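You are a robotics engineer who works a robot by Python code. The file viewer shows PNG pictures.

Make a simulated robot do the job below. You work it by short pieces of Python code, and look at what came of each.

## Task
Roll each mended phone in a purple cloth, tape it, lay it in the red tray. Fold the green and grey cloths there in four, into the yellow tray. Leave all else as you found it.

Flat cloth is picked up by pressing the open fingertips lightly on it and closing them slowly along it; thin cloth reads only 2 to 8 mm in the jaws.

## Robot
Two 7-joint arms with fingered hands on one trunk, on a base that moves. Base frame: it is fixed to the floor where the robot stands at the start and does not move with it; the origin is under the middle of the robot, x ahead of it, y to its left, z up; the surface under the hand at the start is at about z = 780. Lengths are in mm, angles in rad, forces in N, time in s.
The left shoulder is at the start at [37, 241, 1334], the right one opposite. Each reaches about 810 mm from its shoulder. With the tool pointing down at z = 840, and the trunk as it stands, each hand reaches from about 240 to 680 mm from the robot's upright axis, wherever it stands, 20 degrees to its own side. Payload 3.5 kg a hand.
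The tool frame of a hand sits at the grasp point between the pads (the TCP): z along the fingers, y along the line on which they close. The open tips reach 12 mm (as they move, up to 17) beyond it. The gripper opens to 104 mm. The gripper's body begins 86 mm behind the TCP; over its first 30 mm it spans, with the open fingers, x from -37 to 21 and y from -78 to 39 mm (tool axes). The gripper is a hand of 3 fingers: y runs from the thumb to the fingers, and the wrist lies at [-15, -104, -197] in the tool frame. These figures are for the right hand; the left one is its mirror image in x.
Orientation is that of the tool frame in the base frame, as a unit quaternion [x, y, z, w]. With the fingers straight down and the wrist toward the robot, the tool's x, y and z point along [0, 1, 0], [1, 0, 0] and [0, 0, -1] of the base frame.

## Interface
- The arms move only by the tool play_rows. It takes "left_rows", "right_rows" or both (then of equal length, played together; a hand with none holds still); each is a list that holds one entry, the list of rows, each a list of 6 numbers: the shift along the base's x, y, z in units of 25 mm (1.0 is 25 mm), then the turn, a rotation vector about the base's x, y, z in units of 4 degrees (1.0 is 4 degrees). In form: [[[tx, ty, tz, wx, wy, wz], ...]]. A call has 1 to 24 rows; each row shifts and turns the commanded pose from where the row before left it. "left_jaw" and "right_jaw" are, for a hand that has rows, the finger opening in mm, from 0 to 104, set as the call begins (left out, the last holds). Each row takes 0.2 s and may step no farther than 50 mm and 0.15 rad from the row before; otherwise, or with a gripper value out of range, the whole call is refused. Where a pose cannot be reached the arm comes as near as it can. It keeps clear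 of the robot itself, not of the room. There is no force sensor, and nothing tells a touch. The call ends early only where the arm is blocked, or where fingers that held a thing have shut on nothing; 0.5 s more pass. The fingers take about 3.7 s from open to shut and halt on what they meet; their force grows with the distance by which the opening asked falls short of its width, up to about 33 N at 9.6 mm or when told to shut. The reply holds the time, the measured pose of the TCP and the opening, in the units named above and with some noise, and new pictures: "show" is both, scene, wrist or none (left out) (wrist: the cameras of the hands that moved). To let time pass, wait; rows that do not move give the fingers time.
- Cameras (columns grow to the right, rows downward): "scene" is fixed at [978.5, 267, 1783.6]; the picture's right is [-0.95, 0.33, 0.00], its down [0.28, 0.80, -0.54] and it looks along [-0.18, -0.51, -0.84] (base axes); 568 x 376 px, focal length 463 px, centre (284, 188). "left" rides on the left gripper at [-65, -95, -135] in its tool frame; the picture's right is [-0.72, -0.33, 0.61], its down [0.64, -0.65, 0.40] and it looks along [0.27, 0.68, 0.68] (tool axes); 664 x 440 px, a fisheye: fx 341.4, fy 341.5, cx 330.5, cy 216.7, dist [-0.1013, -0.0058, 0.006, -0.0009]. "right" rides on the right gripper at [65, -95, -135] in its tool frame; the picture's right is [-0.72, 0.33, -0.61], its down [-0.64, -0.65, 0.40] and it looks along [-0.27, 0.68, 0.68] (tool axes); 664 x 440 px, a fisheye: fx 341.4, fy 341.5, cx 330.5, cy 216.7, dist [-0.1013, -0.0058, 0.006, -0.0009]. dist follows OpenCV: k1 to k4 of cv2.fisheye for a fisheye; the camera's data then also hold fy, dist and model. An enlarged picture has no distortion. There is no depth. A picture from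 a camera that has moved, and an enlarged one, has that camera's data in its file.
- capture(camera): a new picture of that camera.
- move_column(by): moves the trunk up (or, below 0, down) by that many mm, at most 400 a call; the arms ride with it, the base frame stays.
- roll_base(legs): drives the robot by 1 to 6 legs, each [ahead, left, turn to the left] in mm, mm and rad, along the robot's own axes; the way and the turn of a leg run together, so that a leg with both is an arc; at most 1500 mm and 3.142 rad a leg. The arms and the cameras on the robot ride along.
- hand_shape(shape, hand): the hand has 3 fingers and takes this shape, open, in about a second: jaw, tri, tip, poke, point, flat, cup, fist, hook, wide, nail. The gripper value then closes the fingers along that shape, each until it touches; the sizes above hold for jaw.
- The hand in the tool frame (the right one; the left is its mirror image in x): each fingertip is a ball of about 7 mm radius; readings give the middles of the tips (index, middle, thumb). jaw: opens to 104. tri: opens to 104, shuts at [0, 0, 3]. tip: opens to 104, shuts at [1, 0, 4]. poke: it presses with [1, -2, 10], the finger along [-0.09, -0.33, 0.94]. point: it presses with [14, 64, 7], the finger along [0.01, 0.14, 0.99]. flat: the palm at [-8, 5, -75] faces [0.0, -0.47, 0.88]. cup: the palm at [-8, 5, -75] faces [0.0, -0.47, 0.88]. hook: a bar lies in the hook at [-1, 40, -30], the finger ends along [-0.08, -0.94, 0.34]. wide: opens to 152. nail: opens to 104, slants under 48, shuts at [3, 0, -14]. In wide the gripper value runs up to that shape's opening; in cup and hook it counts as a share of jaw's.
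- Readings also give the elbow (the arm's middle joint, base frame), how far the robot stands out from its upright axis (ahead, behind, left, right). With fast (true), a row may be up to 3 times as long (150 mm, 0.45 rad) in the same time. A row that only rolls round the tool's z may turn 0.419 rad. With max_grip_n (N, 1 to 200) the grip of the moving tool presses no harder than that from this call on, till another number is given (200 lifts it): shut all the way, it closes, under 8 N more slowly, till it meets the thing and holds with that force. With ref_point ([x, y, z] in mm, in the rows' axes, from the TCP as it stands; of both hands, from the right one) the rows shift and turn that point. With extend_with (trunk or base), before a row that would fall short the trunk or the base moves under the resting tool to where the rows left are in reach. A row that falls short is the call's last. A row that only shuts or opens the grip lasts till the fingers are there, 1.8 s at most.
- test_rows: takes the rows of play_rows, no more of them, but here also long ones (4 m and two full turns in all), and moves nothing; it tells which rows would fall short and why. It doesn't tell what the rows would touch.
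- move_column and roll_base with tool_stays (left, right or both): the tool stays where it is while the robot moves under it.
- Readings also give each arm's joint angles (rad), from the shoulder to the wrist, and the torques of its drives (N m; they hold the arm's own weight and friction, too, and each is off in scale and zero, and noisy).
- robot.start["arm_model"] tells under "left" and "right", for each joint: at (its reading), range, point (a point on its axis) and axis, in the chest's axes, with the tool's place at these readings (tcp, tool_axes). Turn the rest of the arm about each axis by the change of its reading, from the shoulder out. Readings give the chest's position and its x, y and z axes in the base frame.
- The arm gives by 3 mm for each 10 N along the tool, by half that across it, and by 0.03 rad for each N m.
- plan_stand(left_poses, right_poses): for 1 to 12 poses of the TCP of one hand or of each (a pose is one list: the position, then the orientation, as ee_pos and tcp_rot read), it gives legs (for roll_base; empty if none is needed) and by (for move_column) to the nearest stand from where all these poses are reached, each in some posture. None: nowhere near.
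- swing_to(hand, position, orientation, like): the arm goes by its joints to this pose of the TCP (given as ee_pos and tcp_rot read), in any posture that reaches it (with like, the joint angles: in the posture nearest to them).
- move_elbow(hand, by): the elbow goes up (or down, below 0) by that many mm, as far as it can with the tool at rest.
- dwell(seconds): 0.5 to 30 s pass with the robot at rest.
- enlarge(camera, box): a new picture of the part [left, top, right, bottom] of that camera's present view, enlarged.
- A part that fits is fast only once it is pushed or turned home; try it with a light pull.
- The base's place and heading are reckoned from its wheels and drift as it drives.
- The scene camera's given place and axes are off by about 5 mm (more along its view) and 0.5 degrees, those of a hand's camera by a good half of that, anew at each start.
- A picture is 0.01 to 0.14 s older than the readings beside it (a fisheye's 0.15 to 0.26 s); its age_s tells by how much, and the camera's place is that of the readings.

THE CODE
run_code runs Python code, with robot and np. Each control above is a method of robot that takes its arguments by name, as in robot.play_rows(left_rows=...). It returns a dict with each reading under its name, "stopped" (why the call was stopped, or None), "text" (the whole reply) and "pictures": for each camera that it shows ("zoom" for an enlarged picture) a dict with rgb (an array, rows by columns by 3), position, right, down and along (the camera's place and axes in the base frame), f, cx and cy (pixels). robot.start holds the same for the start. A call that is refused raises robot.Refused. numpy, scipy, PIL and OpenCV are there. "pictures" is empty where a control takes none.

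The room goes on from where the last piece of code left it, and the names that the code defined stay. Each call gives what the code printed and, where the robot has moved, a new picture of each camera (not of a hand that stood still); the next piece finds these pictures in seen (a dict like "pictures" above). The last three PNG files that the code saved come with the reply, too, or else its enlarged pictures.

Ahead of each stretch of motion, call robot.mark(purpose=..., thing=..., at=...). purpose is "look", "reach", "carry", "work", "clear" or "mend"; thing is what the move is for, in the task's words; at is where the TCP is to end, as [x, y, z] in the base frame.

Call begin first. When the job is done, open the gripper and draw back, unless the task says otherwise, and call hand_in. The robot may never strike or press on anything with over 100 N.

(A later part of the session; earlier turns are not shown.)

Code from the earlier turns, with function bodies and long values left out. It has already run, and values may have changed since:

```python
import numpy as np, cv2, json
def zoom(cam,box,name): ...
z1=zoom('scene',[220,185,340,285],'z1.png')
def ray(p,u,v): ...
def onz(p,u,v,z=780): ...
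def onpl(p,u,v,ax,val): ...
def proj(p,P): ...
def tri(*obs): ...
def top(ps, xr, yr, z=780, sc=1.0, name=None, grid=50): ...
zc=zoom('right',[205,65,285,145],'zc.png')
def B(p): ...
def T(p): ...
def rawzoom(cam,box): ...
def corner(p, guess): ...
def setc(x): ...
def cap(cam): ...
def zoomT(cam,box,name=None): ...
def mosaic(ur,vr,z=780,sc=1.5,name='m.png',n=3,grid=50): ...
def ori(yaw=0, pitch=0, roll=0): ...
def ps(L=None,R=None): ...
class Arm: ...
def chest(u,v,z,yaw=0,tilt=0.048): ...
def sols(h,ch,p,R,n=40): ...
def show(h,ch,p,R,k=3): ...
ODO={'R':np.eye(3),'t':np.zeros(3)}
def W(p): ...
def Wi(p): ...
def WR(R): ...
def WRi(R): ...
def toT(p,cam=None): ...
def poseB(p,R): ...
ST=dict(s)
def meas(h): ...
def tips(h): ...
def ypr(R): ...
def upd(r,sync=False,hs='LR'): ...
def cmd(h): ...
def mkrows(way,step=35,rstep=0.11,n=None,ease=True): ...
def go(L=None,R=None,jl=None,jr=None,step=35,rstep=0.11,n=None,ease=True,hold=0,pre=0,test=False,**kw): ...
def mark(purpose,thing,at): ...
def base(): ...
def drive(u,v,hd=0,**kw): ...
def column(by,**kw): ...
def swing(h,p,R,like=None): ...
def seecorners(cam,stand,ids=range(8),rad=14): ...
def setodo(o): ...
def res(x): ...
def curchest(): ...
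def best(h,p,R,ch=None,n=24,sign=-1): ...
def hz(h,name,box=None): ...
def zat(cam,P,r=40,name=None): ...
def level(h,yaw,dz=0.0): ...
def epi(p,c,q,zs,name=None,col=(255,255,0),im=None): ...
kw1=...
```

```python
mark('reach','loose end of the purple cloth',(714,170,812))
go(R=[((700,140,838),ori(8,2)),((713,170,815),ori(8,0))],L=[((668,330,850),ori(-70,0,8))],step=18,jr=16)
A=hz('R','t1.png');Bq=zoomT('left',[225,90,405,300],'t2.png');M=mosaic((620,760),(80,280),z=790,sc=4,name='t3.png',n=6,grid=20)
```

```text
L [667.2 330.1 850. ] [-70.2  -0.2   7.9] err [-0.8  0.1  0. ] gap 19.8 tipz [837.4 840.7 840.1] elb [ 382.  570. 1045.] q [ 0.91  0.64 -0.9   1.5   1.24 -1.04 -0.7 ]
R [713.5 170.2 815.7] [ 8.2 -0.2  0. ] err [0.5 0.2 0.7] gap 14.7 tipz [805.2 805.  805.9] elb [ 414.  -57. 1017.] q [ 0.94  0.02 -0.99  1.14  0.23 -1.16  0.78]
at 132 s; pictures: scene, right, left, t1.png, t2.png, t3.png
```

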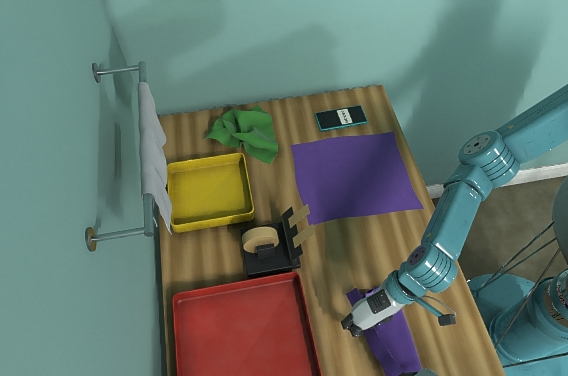

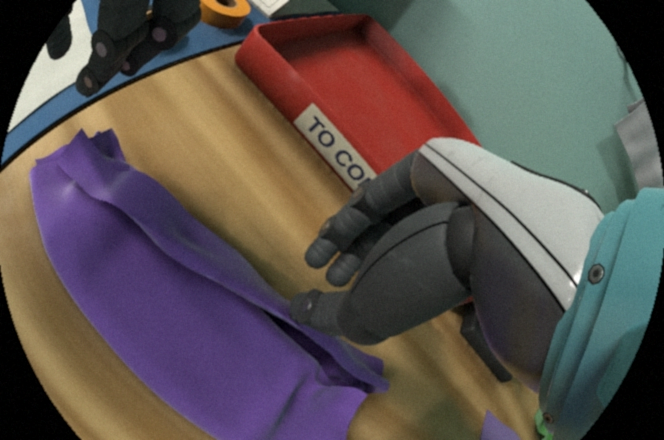

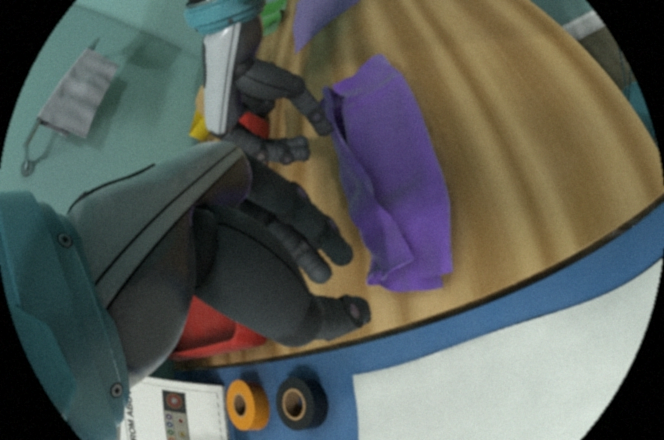

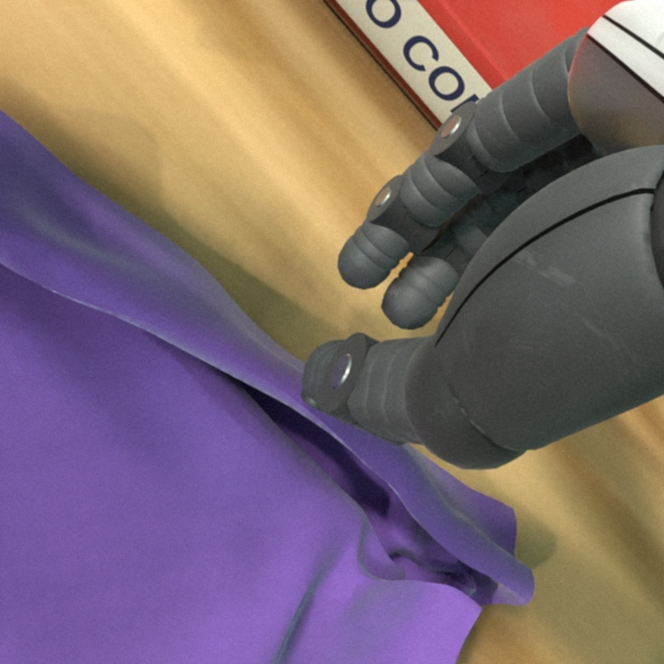

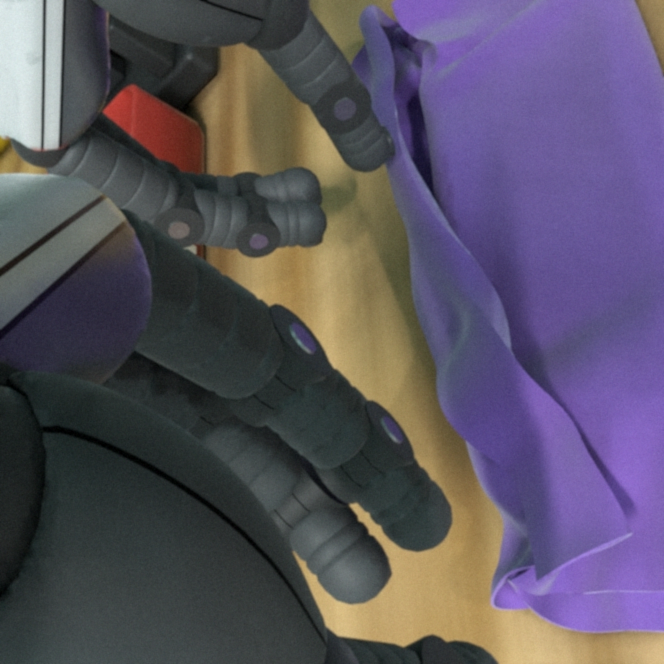

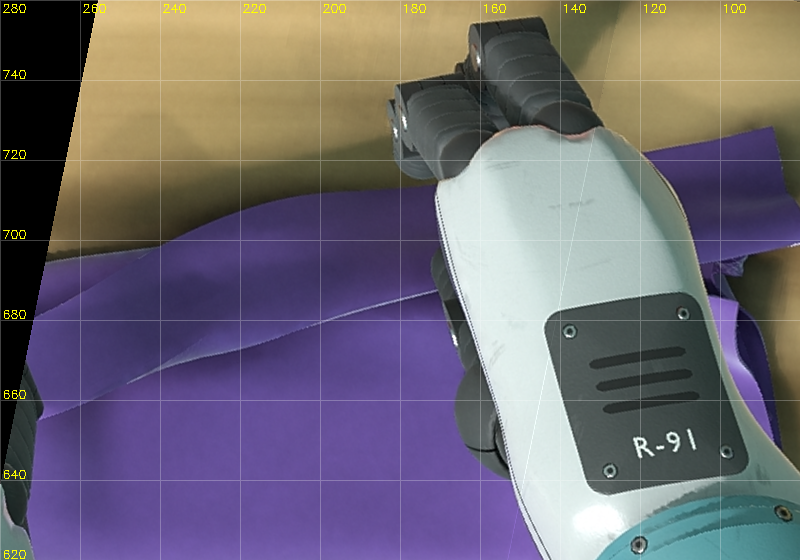

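```python
mark('work','loose end of the purple cloth',(712,172,791))
go(R=[((712,172,791),level('R',8,-1.2))],step=10); print(tips('R'))
A=hz('R','t1.png')
go(R=[((706,171,790.5),None)],n=3,ease=False,hold=3,jr=0); print(ST['right_fingertips'])
go(R=[((704,171,806),None),((696,171,820),ori(8,2))],step=8)
A=hz('R','t2.png',[100,60,420,420]);Bq=zoomT('left',[225,90,425,300],'t3.png')
```

```text
R [713.2 172.4 792.8] [ 8.2 -0.5  0.2] err [1.2 0.4 1.8] gap 14.7 tipz [782.2 781.9 782.7] elb [ 411.  -48. 1014.] q [ 0.92 -0.   -1.    1.06  0.22 -1.09  0.78]
[[727.4608 180.3649 789.1868]
 [730.1423 163.8795 788.9369]
 [698.3758 169.7987 789.7259]]
R [706.3 171.5 792.7] [ 8.1 -0.7 -0.2] err [0.3 0.5 2.2] gap 0.0 tipz [781.6 783.  783.7] elb [ 407.  -52. 1010.] q [ 0.91  0.   -1.    1.1   0.2  -1.11  0.79]
[[6.1, 4.4, 4.0], [-9.0, -1.0, 2.8], [0.9, -1.9, 2.0]]
R [695.6 170.8 821.2] [ 8.1  1.9 -0.1] err [-0.4 -0.2  1.2] gap 0.0 tipz [809.7 811.7 812.1] elb [ 405.  -71. 1006.] q [ 0.9   0.07 -1.02  1.29  0.18 -1.21  0.85]
at 136 s; pictures: scene, right, t1.png, t2.png, t3.png
```

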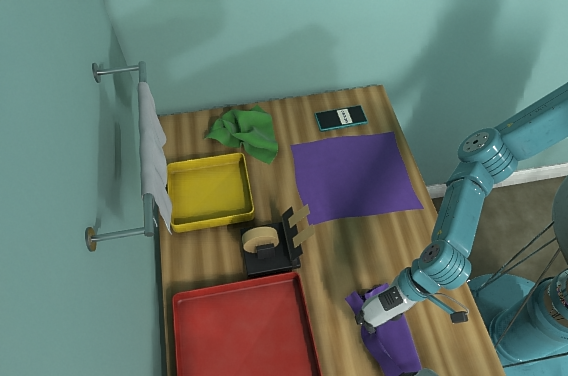

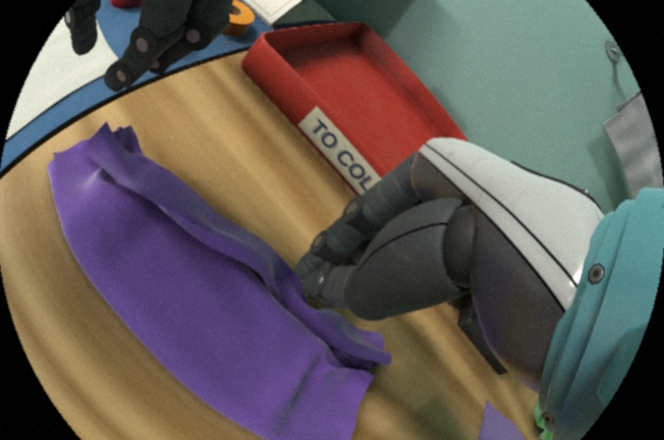

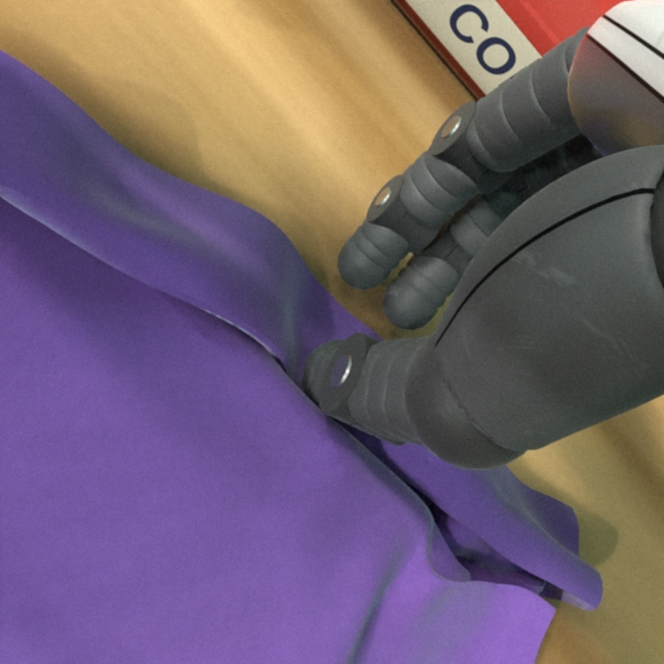

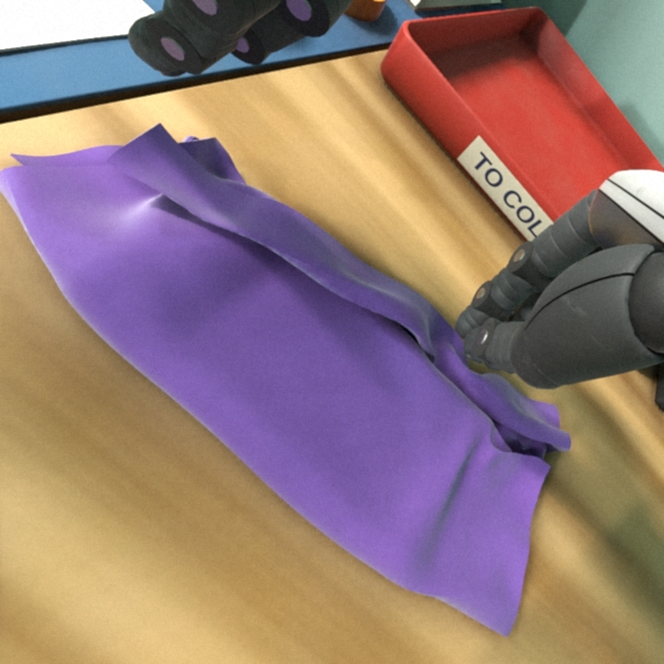

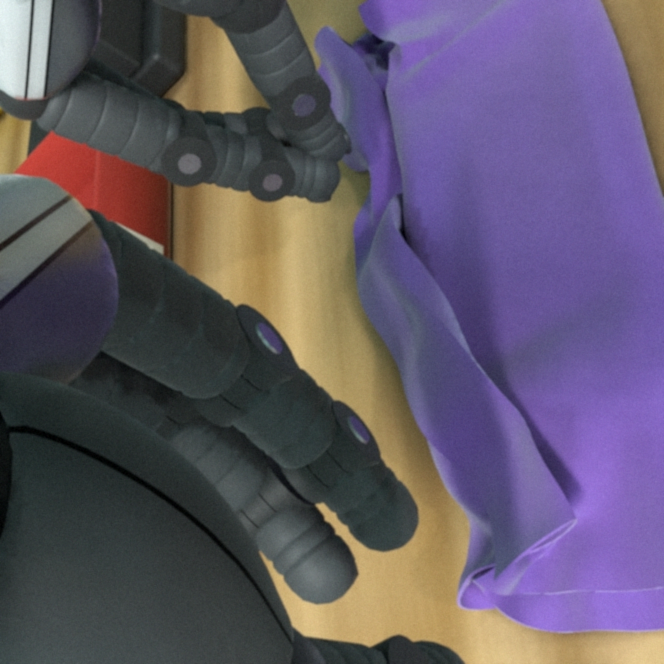

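```python
S=zat('scene',(690,205,790),55,'t1.png'); Lq=zoomT('left',[300,130,420,290],'t2.png'); Rq=zoomT('right',[110,120,330,320],'t3.png')
```

```text
at 136 s; pictures: t1.png, t2.png, t3.png
```

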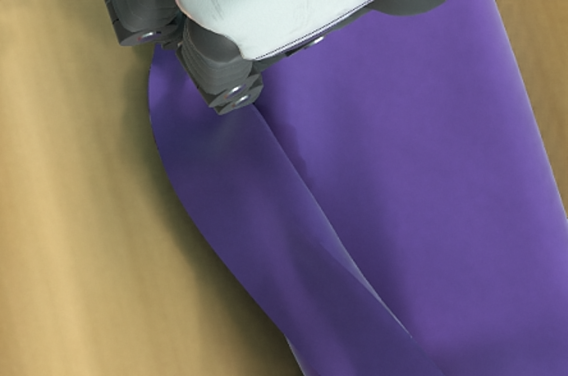

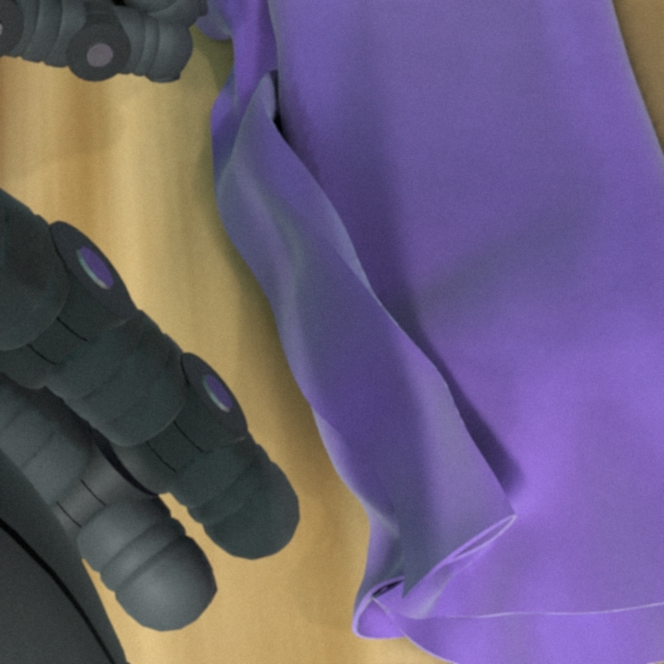

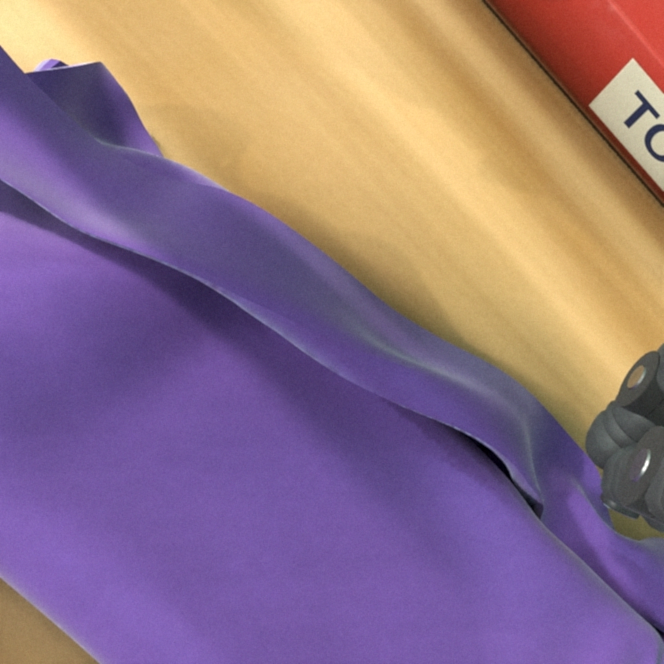

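```python
def pmask(p):
    im=cv2.GaussianBlur(p['rgb'],(3,3),0).astype(int); return ((im[...,2]-im[...,1])>12)
mS=pmask(S);mR=pmask(Rq);mL=pmask(Lq)
for row in range(70,376,30):
    xs=np.nonzero(mS[row])[0]; c=(xs[0],row+.5); out=[]
    for q,m in((Rq,mR),(Lq,mL)):
        best_=None
        for z in np.arange(776,820,0.5):
            d=proj(q,onz(S,*c,z)).astype(int)
            if 0<=d[0]<664 and 0<=d[1]<664 and m[d[1],d[0]]: best_=z
        out.append(best_)
    print(row,out,onz(S,*c,out[0] or 790).round(1))
```

```text
70 [np.float64(784.5), np.float64(784.0)] [715.1 165.5 784.5]
100 [np.float64(784.0), np.float64(784.0)] [717.9 173.2 784. ]
130 [np.float64(783.5), np.float64(783.5)] [718.8 181.3 783.5]
160 [np.float64(783.5), np.float64(784.0)] [718.7 189.6 783.5]
190 [np.float64(784.0), np.float64(785.0)] [717.6 198.2 784. ]
220 [np.float64(785.0), np.float64(785.0)] [715.6 207.  785. ]
250 [np.float64(785.0), np.float64(785.5)] [712.1 215.8 785. ]
280 [np.float64(785.5), np.float64(786.0)] [708.1 224.7 785.5]
310 [np.float64(787.5), np.float64(788.0)] [704.3 233.8 787.5]
340 [np.float64(790.5), np.float64(791.0)] [700.8 243.  790.5]
370 [np.float64(791.0), np.float64(791.5)] [699.3 251.2 791. ]
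at 136 s; pictures: none, as the robot has not moved
```

```python
mark('mend','loose end of the purple cloth',(708,188,791))
for yw,rl in((90,-6),(80,-5),(75,0),(70,0),(90,-10)):
    print(yw,rl); go(test=True,R=[((704,182,822),ori(50,0,rl/2)),((708,188,812),ori(yw,0,rl)),((708,188,790),ori(yw,0,rl))],L=[((660,350,870),ori(-60,0,8))],step=18,rstep=0.13)
```

```text
90 -6
14 rows: right hand would fall short: row 14 (row 14: the arm is stretched; short by 7.0 mm and 0.0 rad; the last pose is in reach with the trunk moved by -100.0 mm; with extend_with the robot looks for a place from which the rows are in reach)
80 -5
13 rows: every row is in reach
75 0
12 rows: every row is in reach
70 0
12 rows: every row is in reach
90 -10
14 rows: every row is in reach
at 136 s; pictures: scene
```

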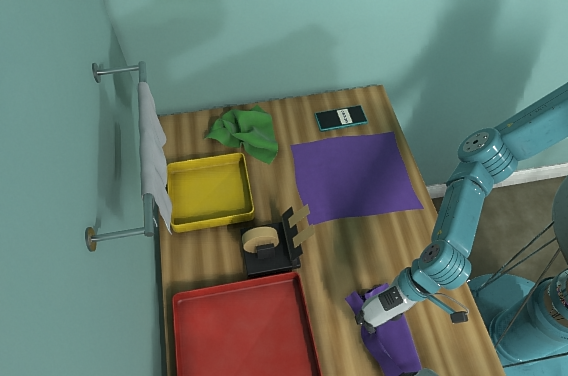

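```python
mark('mend','loose end of the purple cloth',(705,186,791))
go(R=[((702,180,822),ori(50,0,0)),((705,186,808),ori(80,1,0))],L=[((660,350,870),ori(-60,0,8))],step=18,rstep=0.13,jr=30)
go(R=[((705,186,790),level('R',80,0.7))],step=10); print(tips('R'))
A=hz('R','t1.png')
go(R=[((705,186,790),None)],n=1,hold=6,jr=0); print(ST['right_fingertips'])
go(R=[((704,186,806),None),((694,186,822),ori(84,0,-8))],step=8)
A=hz('R','t2.png',[100,60,420,420]);Bq=zoomT('left',[225,90,425,300],'t3.png')
```

```text
L [659.5 349.8 869.7] [-60.1  -0.2   8.1] err [-0.5 -0.2 -0.3] gap 19.8 tipz [857.1 860.5 859.8] elb [ 368.  593. 1053.] q [ 0.89  0.74 -0.89  1.66  1.13 -1.03 -0.43]
R [705.  185.7 808.8] [80.   0.9  0.1] err [ 0.  -0.3  0.8] gap 28.8 tipz [798.2 797.8 798.6] elb [ 452.  -22. 1080.] q [ 1.18 -0.1  -0.94  0.45  1.38 -1.03 -1.17]
R [705.4 186.1 794.1] [80.1  2.2 -0.1] err [0.4 0.1 4.1] gap 29.1 tipz [784.  783.7 783.4] elb [ 452.    2. 1094.] q [ 1.23 -0.18 -1.02  0.21  1.58 -0.98 -1.36]
[[703.7514 209.2397 790.9602]
 [720.1712 206.1849 790.6856]
 [701.1883 163.6902 790.4139]]
R [705.2 186.7 793.5] [80.1  2.7 -0. ] err [0.2 0.7 3.5] gap 0.0 tipz [782.4 784.6 782.8] elb [ 453.   -0. 1092.] q [ 1.22 -0.17 -1.02  0.22  1.58 -0.98 -1.36]
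[[7.2, 3.1, 4.2], [-13.3, -0.1, 1.9], [-0.9, -7.2, 3.4]]
R [694.3 185.9 822.6] [84.  -0.  -8.1] err [ 0.3 -0.1  0.6] gap 0.0 tipz [810.4 815.6 812.4] elb [ 455.  -85. 1078.] q [ 1.21  0.13 -1.34  0.91  1.51 -0.86 -0.94]
at 145 s; pictures: scene, right, left, t1.png, t2.png, t3.png
```

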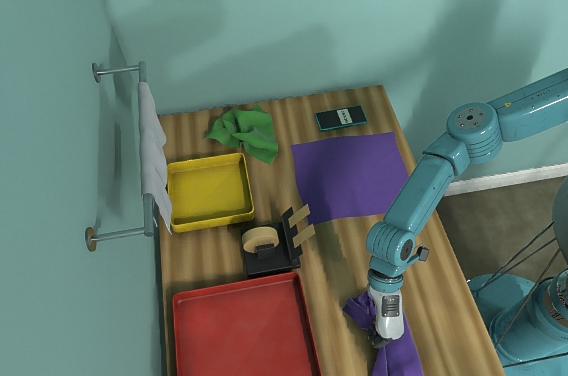

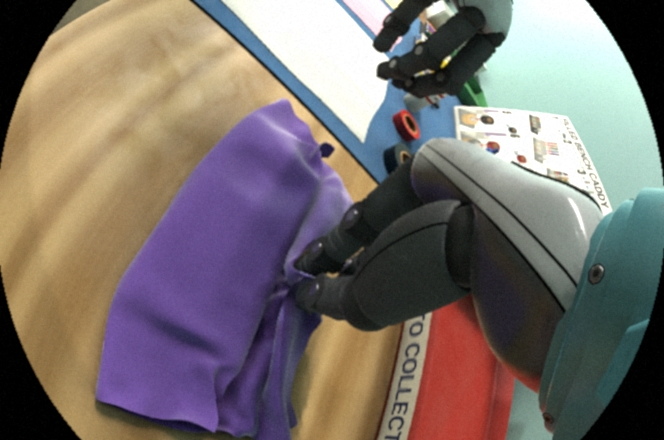

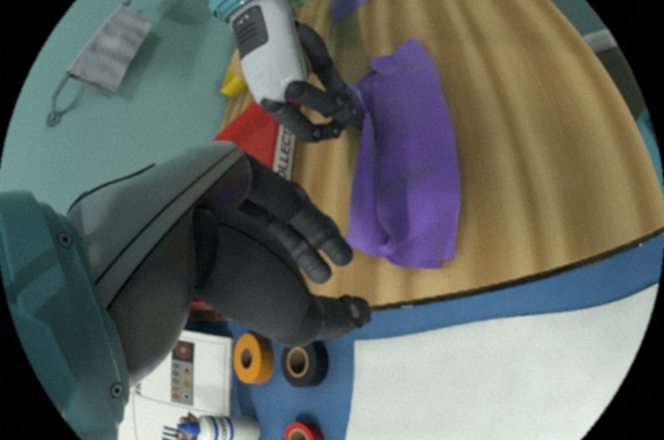

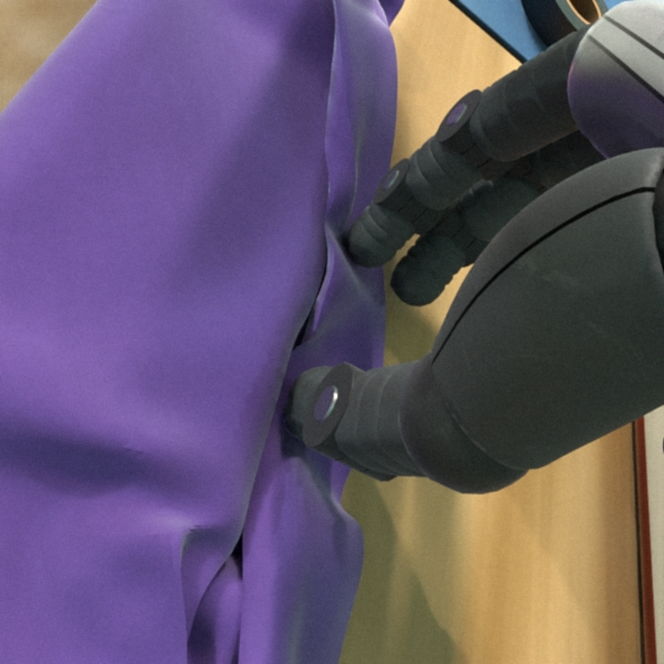

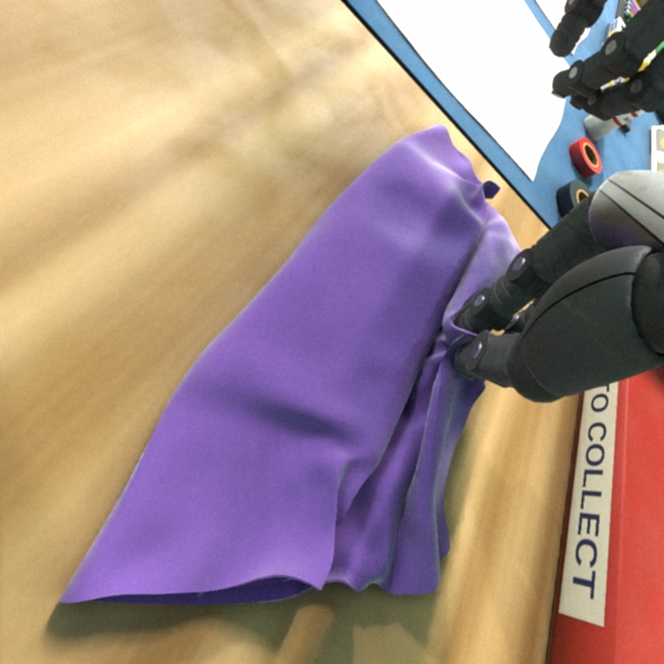

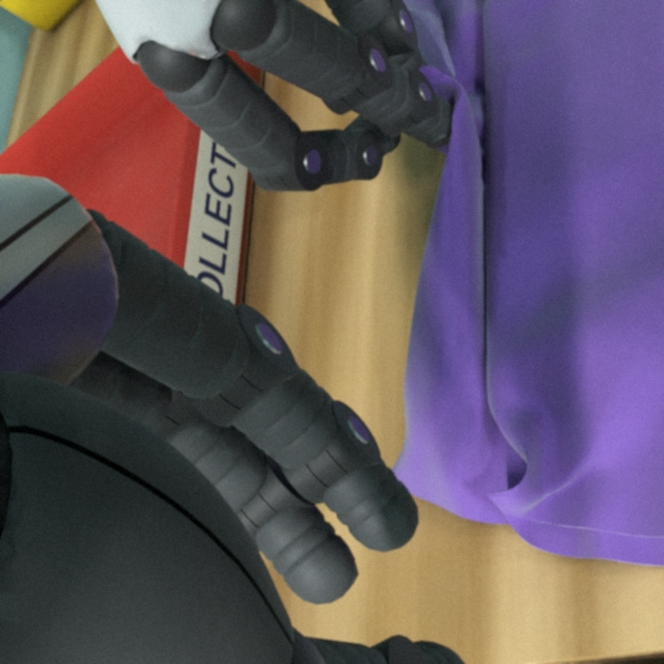

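```python
mark('work','loose end of the purple cloth',(650,190,808))
go(R=[((680,187,826),ori(86,0,-16)),((660,189,818),ori(88,0,-26)),((648,190,809),ori(88,0,-32))],step=9)
A=hz('R','t1.png',[100,60,440,440]);Bq=zoomT('left',[250,20,500,300],'t2.png');M=mosaic((570,760),(40,360),z=790,sc=2.5,name='t3.png',n=5,grid=20)
```

```text
R [649.  189.9 810.4] [ 87.9  -0.2 -32. ] err [ 1.  -0.1  1.4] gap 0.0 tipz [796.  808.8 801. ] elb [ 425. -152. 1045.] q [ 1.08  0.35 -1.48  1.51  0.69 -0.63 -0.38]
at 147 s; pictures: scene, right, t1.png, t2.png, t3.png
```

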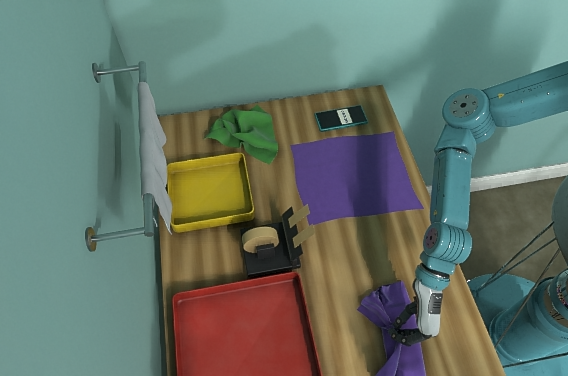

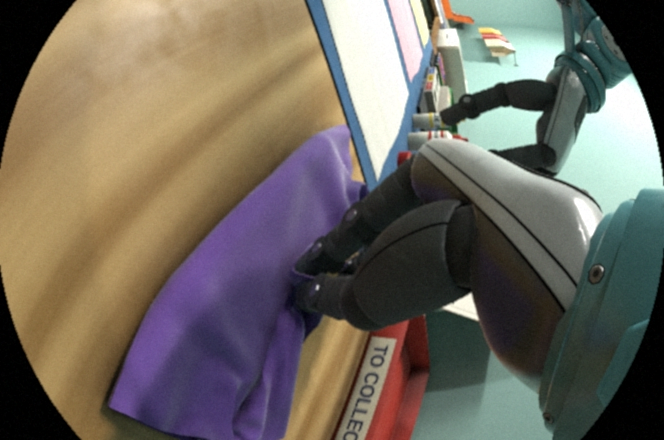

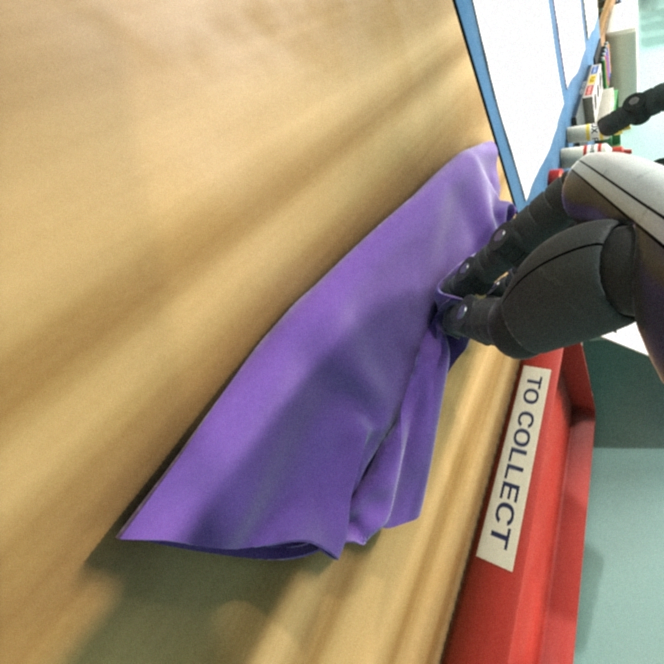

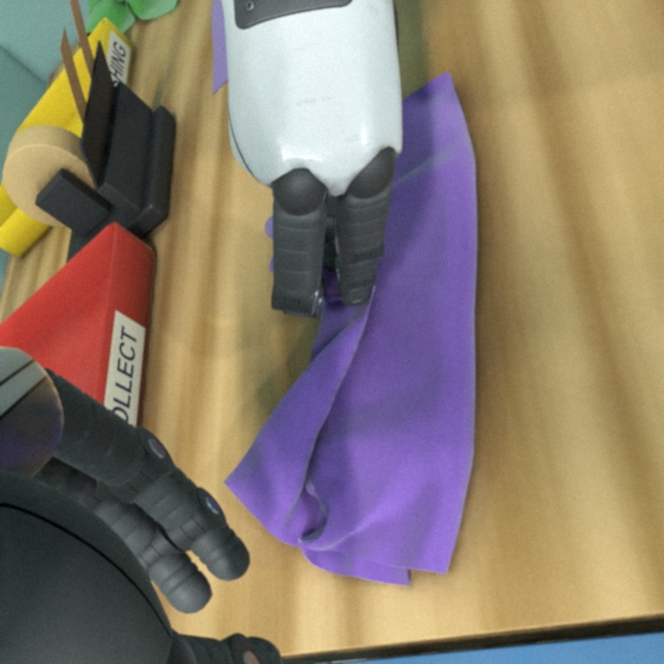

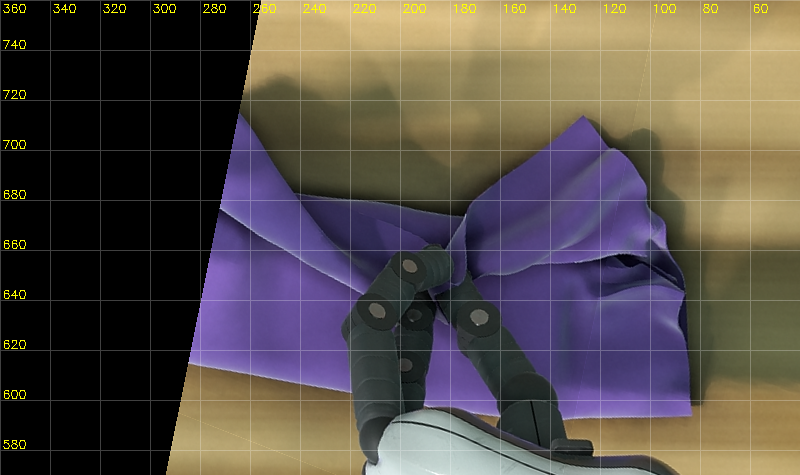

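```python
S=zoomT('scene',[340,270,450,376],'t1.png'); mS=pmask(S); mL=pmask(Bq); mR=pmask(A)
cR=proj(S,[713,128,790]); print(cR,tri((S,*cR),(A,418,518)))
for P in ([712,263,790],[700,255,790],[688,247,790]):
    c=proj(S,P); row=int(c[1]); 
    if row>=376: continue
    xs=np.nonzero(mS[row])[0]; c=(xs[0],row+.5)
    ins=[z for z in np.arange(776,830,1.) if mL[tuple(proj(Bq,onz(S,*c,z)).astype(int)[::-1])]]
    print(P,min(ins),max(ins),onz(S,*c,max(ins)).round())
for z in (785,795,805): print(z,onz(Bq,226,482,z).round(),onz(Bq,300,545,z).round(),onz(Bq,448,573,z).round())
```

```text
[150.6605 142.7996] (array([713.7, 117.9, 788.9]), [9.5, 9.5])
[712, 263, 790] 776.0 807.0 [717. 265. 807.]
[700, 255, 790] 776.0 808.0 [706. 257. 808.]
[688, 247, 790] 776.0 811.0 [694. 250. 811.]
785 [742. 253. 785.] [695. 299. 785.] [630. 325. 785.]
795 [732. 260. 795.] [688. 304. 795.] [626. 328. 795.]
805 [723. 266. 805.] [681. 308. 805.] [621. 331. 805.]
at 147 s; pictures: t1.png
```

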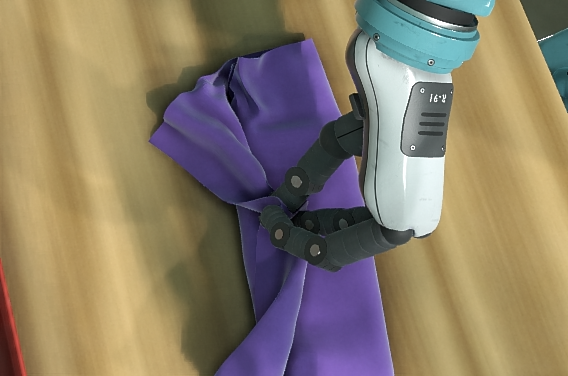

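```python
mark('work','corner of the purple cloth',(632,292,812))
kw=dict(L=[((725,300,850),ori(-35,8)),((752,262,815),ori(-25,10)),((745,258,797),ori(-25,10)),((712,268,799),ori(-28,8)),((690,277,809),ori(-32,4)),((660,286,809),ori(-36,0)),((634,294,808),ori(-40,0)),((622,305,835),ori(-40,0))],step=14)
if go(test=True,**kw): go(jl=0,**kw)
Bq=zoomT('left',[280,20,560,330],'t2.png');M=mosaic((570,760),(40,360),z=790,sc=2.5,name='t3.png',n=5,grid=20)
```

```text
24 rows: every row is in reach
L [621.8 304.9 835.2] [-40.    0.    0.1] err [-0.2 -0.1  0.2] gap 0.0 tipz [824.  824.9 826.7] elb [ 347.  574. 1015.] q [ 0.72  0.66 -0.87  1.8   0.78 -1.06  0.15]
at 152 s; pictures: scene, left, t2.png, t3.png
```

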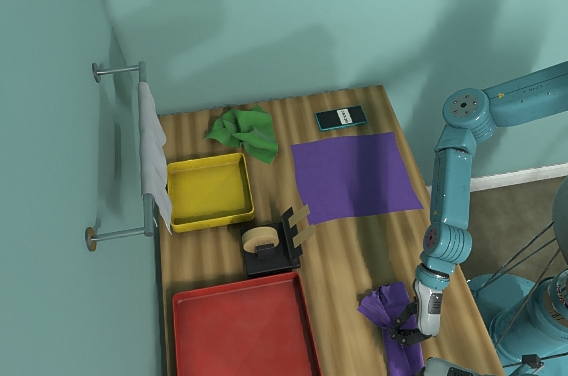

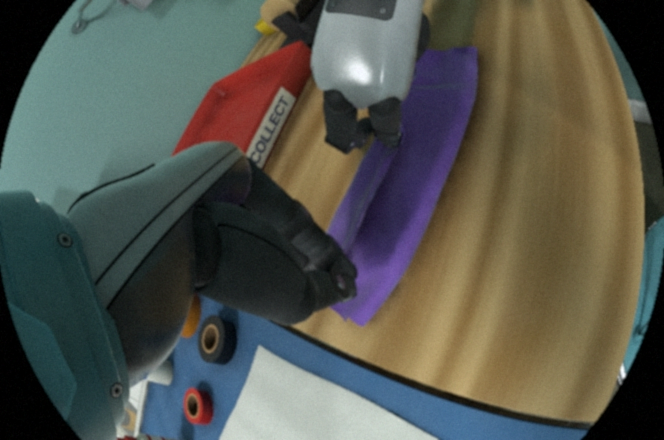

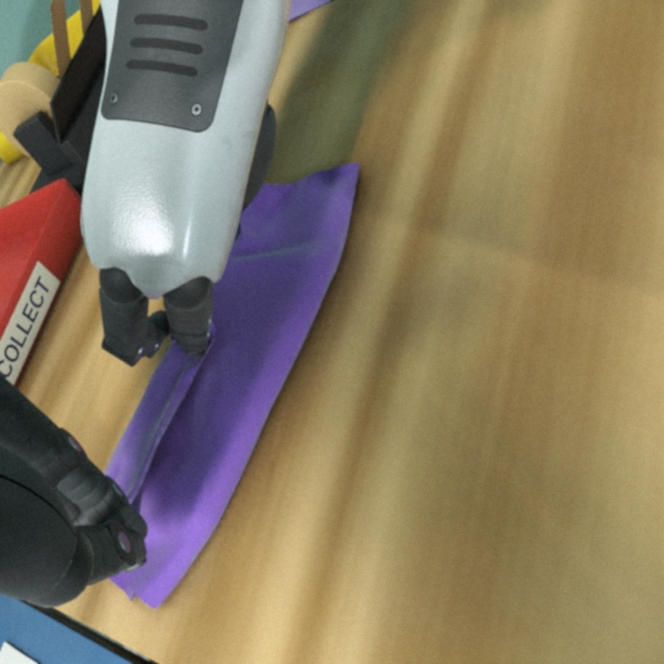

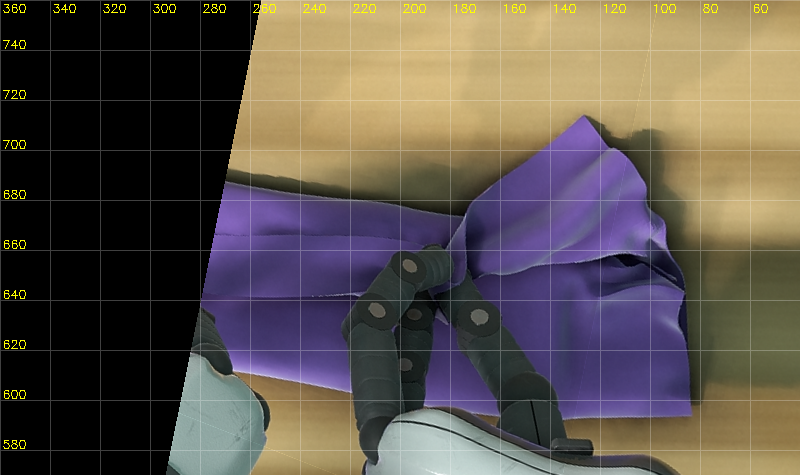

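```python
mark('work','loose end of the purple cloth',(657,262,805))
kw=dict(L=[((650,270,825),ori(-45,0)),((657,262,805),ori(-45,0))],step=12)
if go(test=True,**kw): go(**kw)
mark('work','corner of the purple cloth',(628,112,809))
kw=dict(R=[((650,184,828),ori(80,0,-22)),((690,160,845),ori(50,5,-8)),((742,140,820),ori(25,10)),((740,134,794),ori(22,10)),((706,128,795),ori(24,8)),((682,122,805),ori(26,4)),((655,116,808),ori(28,0)),((626,110,807),ori(28,0)),((620,100,835),ori(25,5))],step=15,rstep=0.13)
if go(test=True,**kw):
    go(R=[(None,None)],n=1,jr=14)
    go(**kw)
A=hz('R','t1.png',[100,20,440,440]);M=mosaic((570,760),(40,360),z=790,sc=2.5,name='t3.png',n=5,grid=20)
```

```text
8 rows: every row is in reach
L [656.6 262.2 804.8] [-45.1  -0.3  -0. ] err [-0.4  0.2 -0.2] gap 0.0 tipz [797.8 796.3 803.7] elb [ 378.  525. 1007.] q [ 0.81  0.48 -0.93  1.52  0.82 -0.98 -0.03]
24 rows: every row is in reach
R [648.8 190.  810.4] [ 87.9  -0.2 -32. ] err [ 0.8 -0.   1.4] gap 13.8 tipz [796.6 806.  800.9] elb [ 424. -152. 1045.] q [ 1.08  0.35 -1.48  1.51  0.69 -0.63 -0.38]
R [620.  100.2 835.7] [25.2  4.7 -0.1] err [-0.   0.2  0.7] gap 14.1 tipz [826.2 825.2 824.4] elb [ 368. -200. 1007.] q [ 0.81  0.51 -1.1   1.84  0.38 -1.12  0.72]
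at 160 s; pictures: scene, right, left, t1.png, t3.png
```

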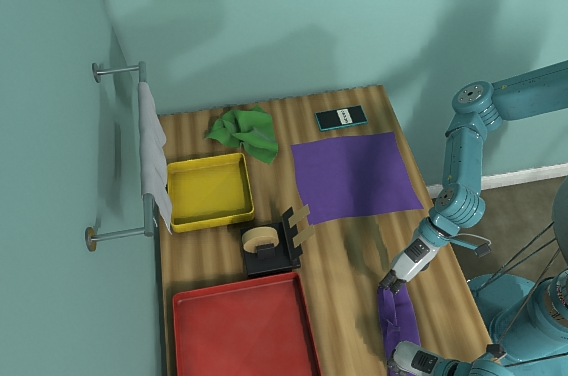

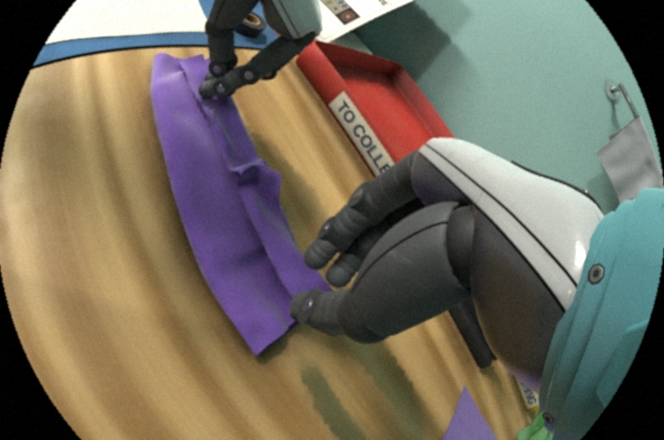

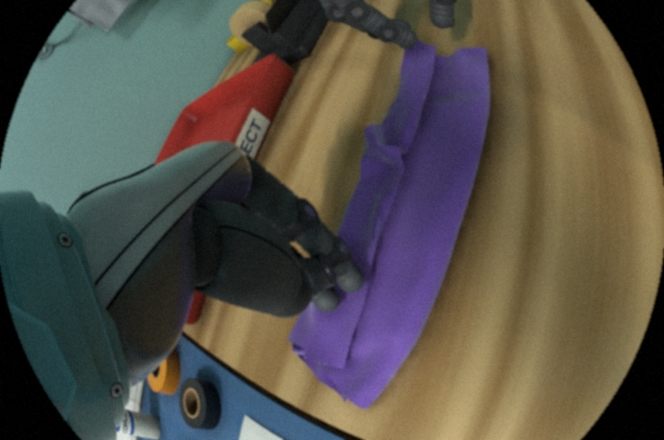

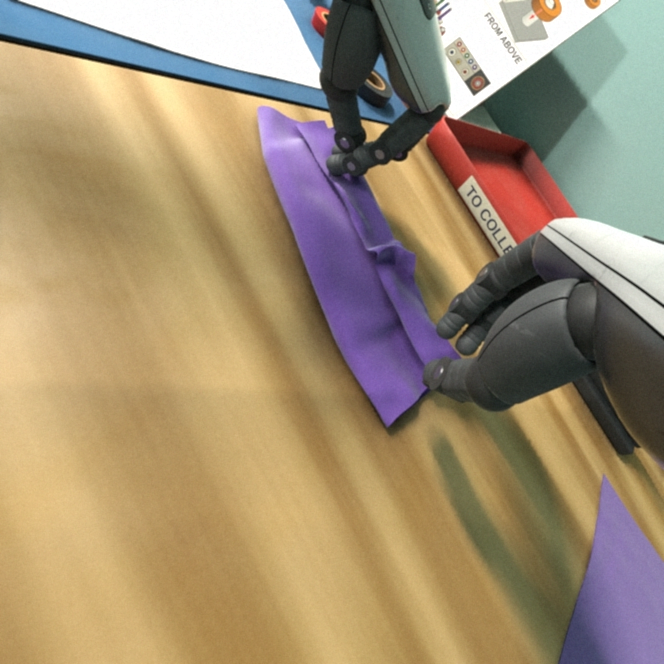

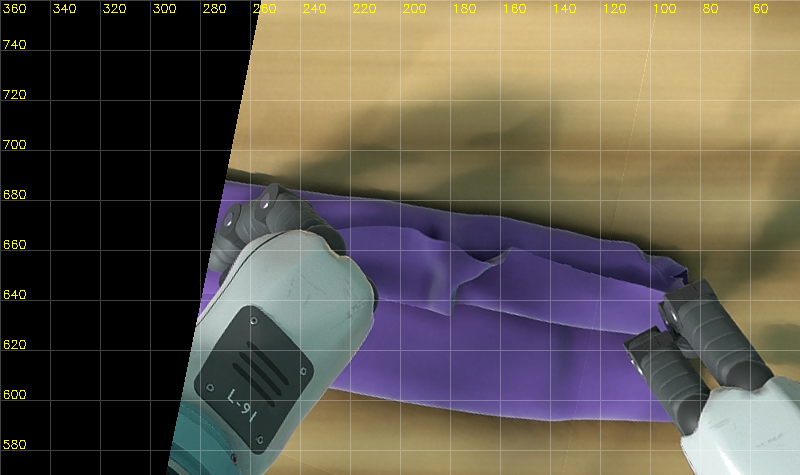

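```python
Z1,Zc=toT(z1,'scene'),None
sv=dict(ODO); setodo([0,0,0]); Zc=toT(zc,'right'); ODO.update(sv)
tp=[tri((Z1,415,182),(Zc,168,114))[0],tri((Z1,408,147),(Zc,247,201))[0],tri((Z1,396,106),(Zc,332,300))[0],tri((Z1,388,72),(Zc,411,388))[0]]; print(tp)
dT=np.array([0.632,0,-0.775]); nT=np.array([0.775,0,0.632])
tip1=(tp[0]+tp[1])/2
pre=tip1-dT*32
mark('reach','tape',pre)
r=robot.hand_shape(shape='tip',hand='right'); upd(r,hs='R'); print(ST['right_fingertips'])
kw=dict(R=[((660,50,900),ori(12,25)),(pre,ori(0,39))],step=25)
if go(test=True,**kw): go(jr=24,hold=3,**kw)
print(ST['right_fingertips'])
A=hz('R','t1.png');Bq=zat('left',tip1,70,'t2.png');S=zat('scene',tip1+[10,-20,-10],55,'t3.png')
```

```text
[array([779.6, -17.6, 902.3]), array([778.8, -40.5, 902.7]), array([778.9, -67.4, 902.4]), array([778.6, -91.2, 902.2])]
R [620.2 100.1 835.5] [25.2  4.7 -0.1] err [0.2 0.1 0.5] gap 92.1 tipz [831.8 872.4 822.2] elb [ 368. -200. 1007.] q [ 0.81  0.51 -1.1   1.84  0.38 -1.12  0.72]
[[-0.1, 58.1, 1.4], [-9.9, -4.2, -44.4], [0.5, -58.9, 1.5]]
11 rows: every row is in reach
R [759.1 -29.3 928.3] [ 0.1 38.9  0.1] err [ 0.1 -0.3  1. ] gap 23.4 tipz [929.3 955.1 906.5] elb [ 340. -224. 1001.] q [ 0.69  0.59 -0.83  1.73 -0.31 -0.85  1.16]
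[[0.3, 17.7, 4.0], [-9.0, -4.2, -46.8], [0.0, -20.4, 2.6]]
at 164 s; pictures: scene, right, t1.png, t2.png, t3.png
```

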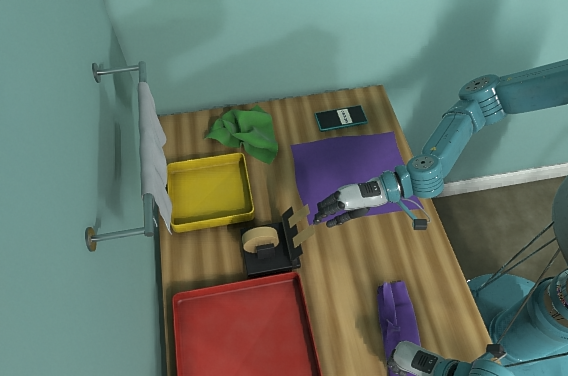

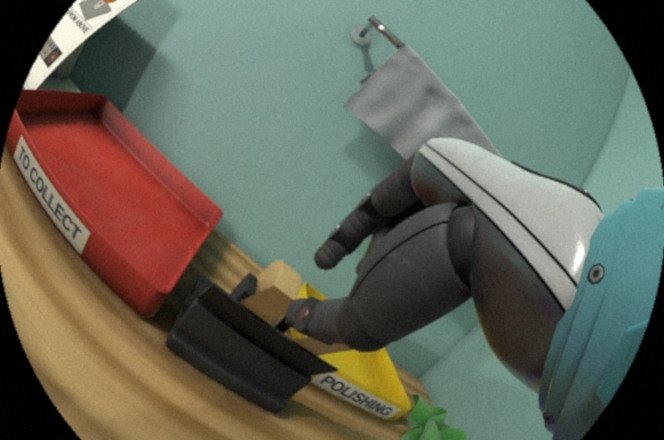

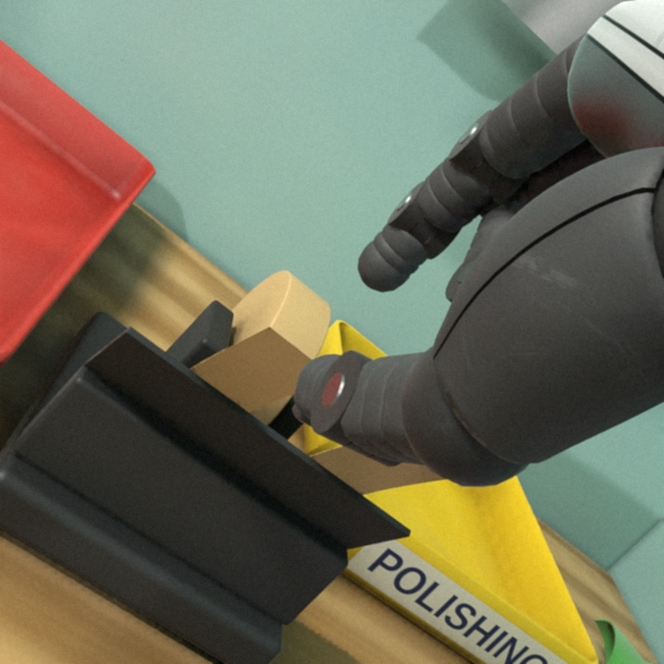

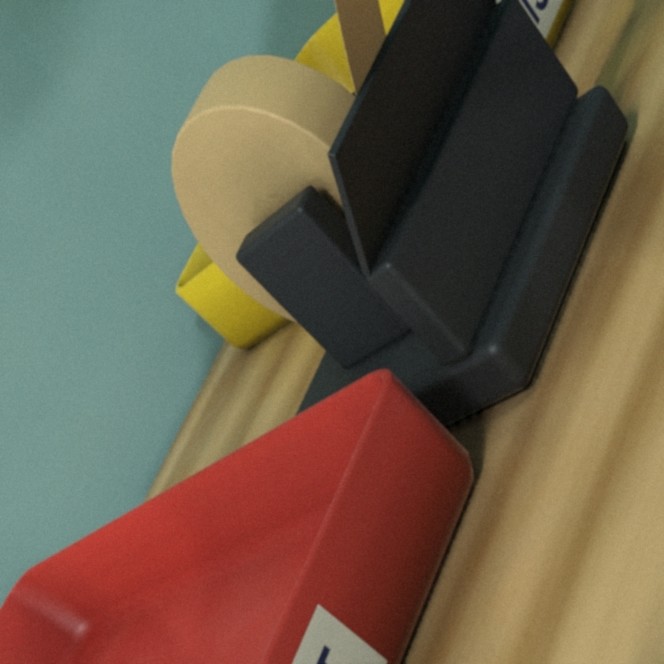

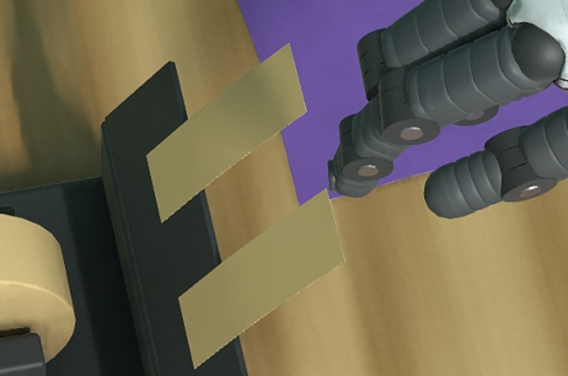

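```python
c1=tri((A,270,327),(S,344,262)); print(c1)
tipm=np.array([c1[0][0],c1[0][1]-11.6,c1[0][2]]) if max(c1[1])<2 else tip1
print(tipm,tip1)
g=tipm+dT*8+nT*1.0-np.array([0,0,0.8])
mark('reach','tape',g)
go(R=[(g,None)],step=12)
A=hz('R','t1.png')
go(R=[(None,None)],n=1,hold=5,jr=0,max_grip_n=20); print(ST['right_fingertips'])
A=hz('R','t2.png');S=zat('scene',tip1+[10,-20,-10],55,'t3.png')
```

```text
(array([779.1, -17.7, 903.3]), [1.0, 1.0])
[779.1 -29.3 903.3] [779.2  -29.05 902.5 ]
R [785.6 -29.3 898. ] [ 0.1 38.9  0.2] err [ 0.6 -0.   1.1] gap 23.4 tipz [899.  924.7 876.2] elb [ 351. -204.  997.] q [ 0.72  0.52 -0.85  1.53 -0.39 -0.73  1.23]
R [785.4 -29.3 898. ] [-0.  38.8  0.2] err [ 0.4 -0.   1.1] gap 0.0 tipz [890.6 932.3 883.9] elb [ 350. -204.  997.] q [ 0.72  0.52 -0.85  1.54 -0.38 -0.73  1.23]
[[2.2, 4.1, 3.8], [-8.9, -4.3, -56.5], [0.6, -6.8, 3.7]]
at 168 s; pictures: scene, right, t1.png, t2.png, t3.png
```

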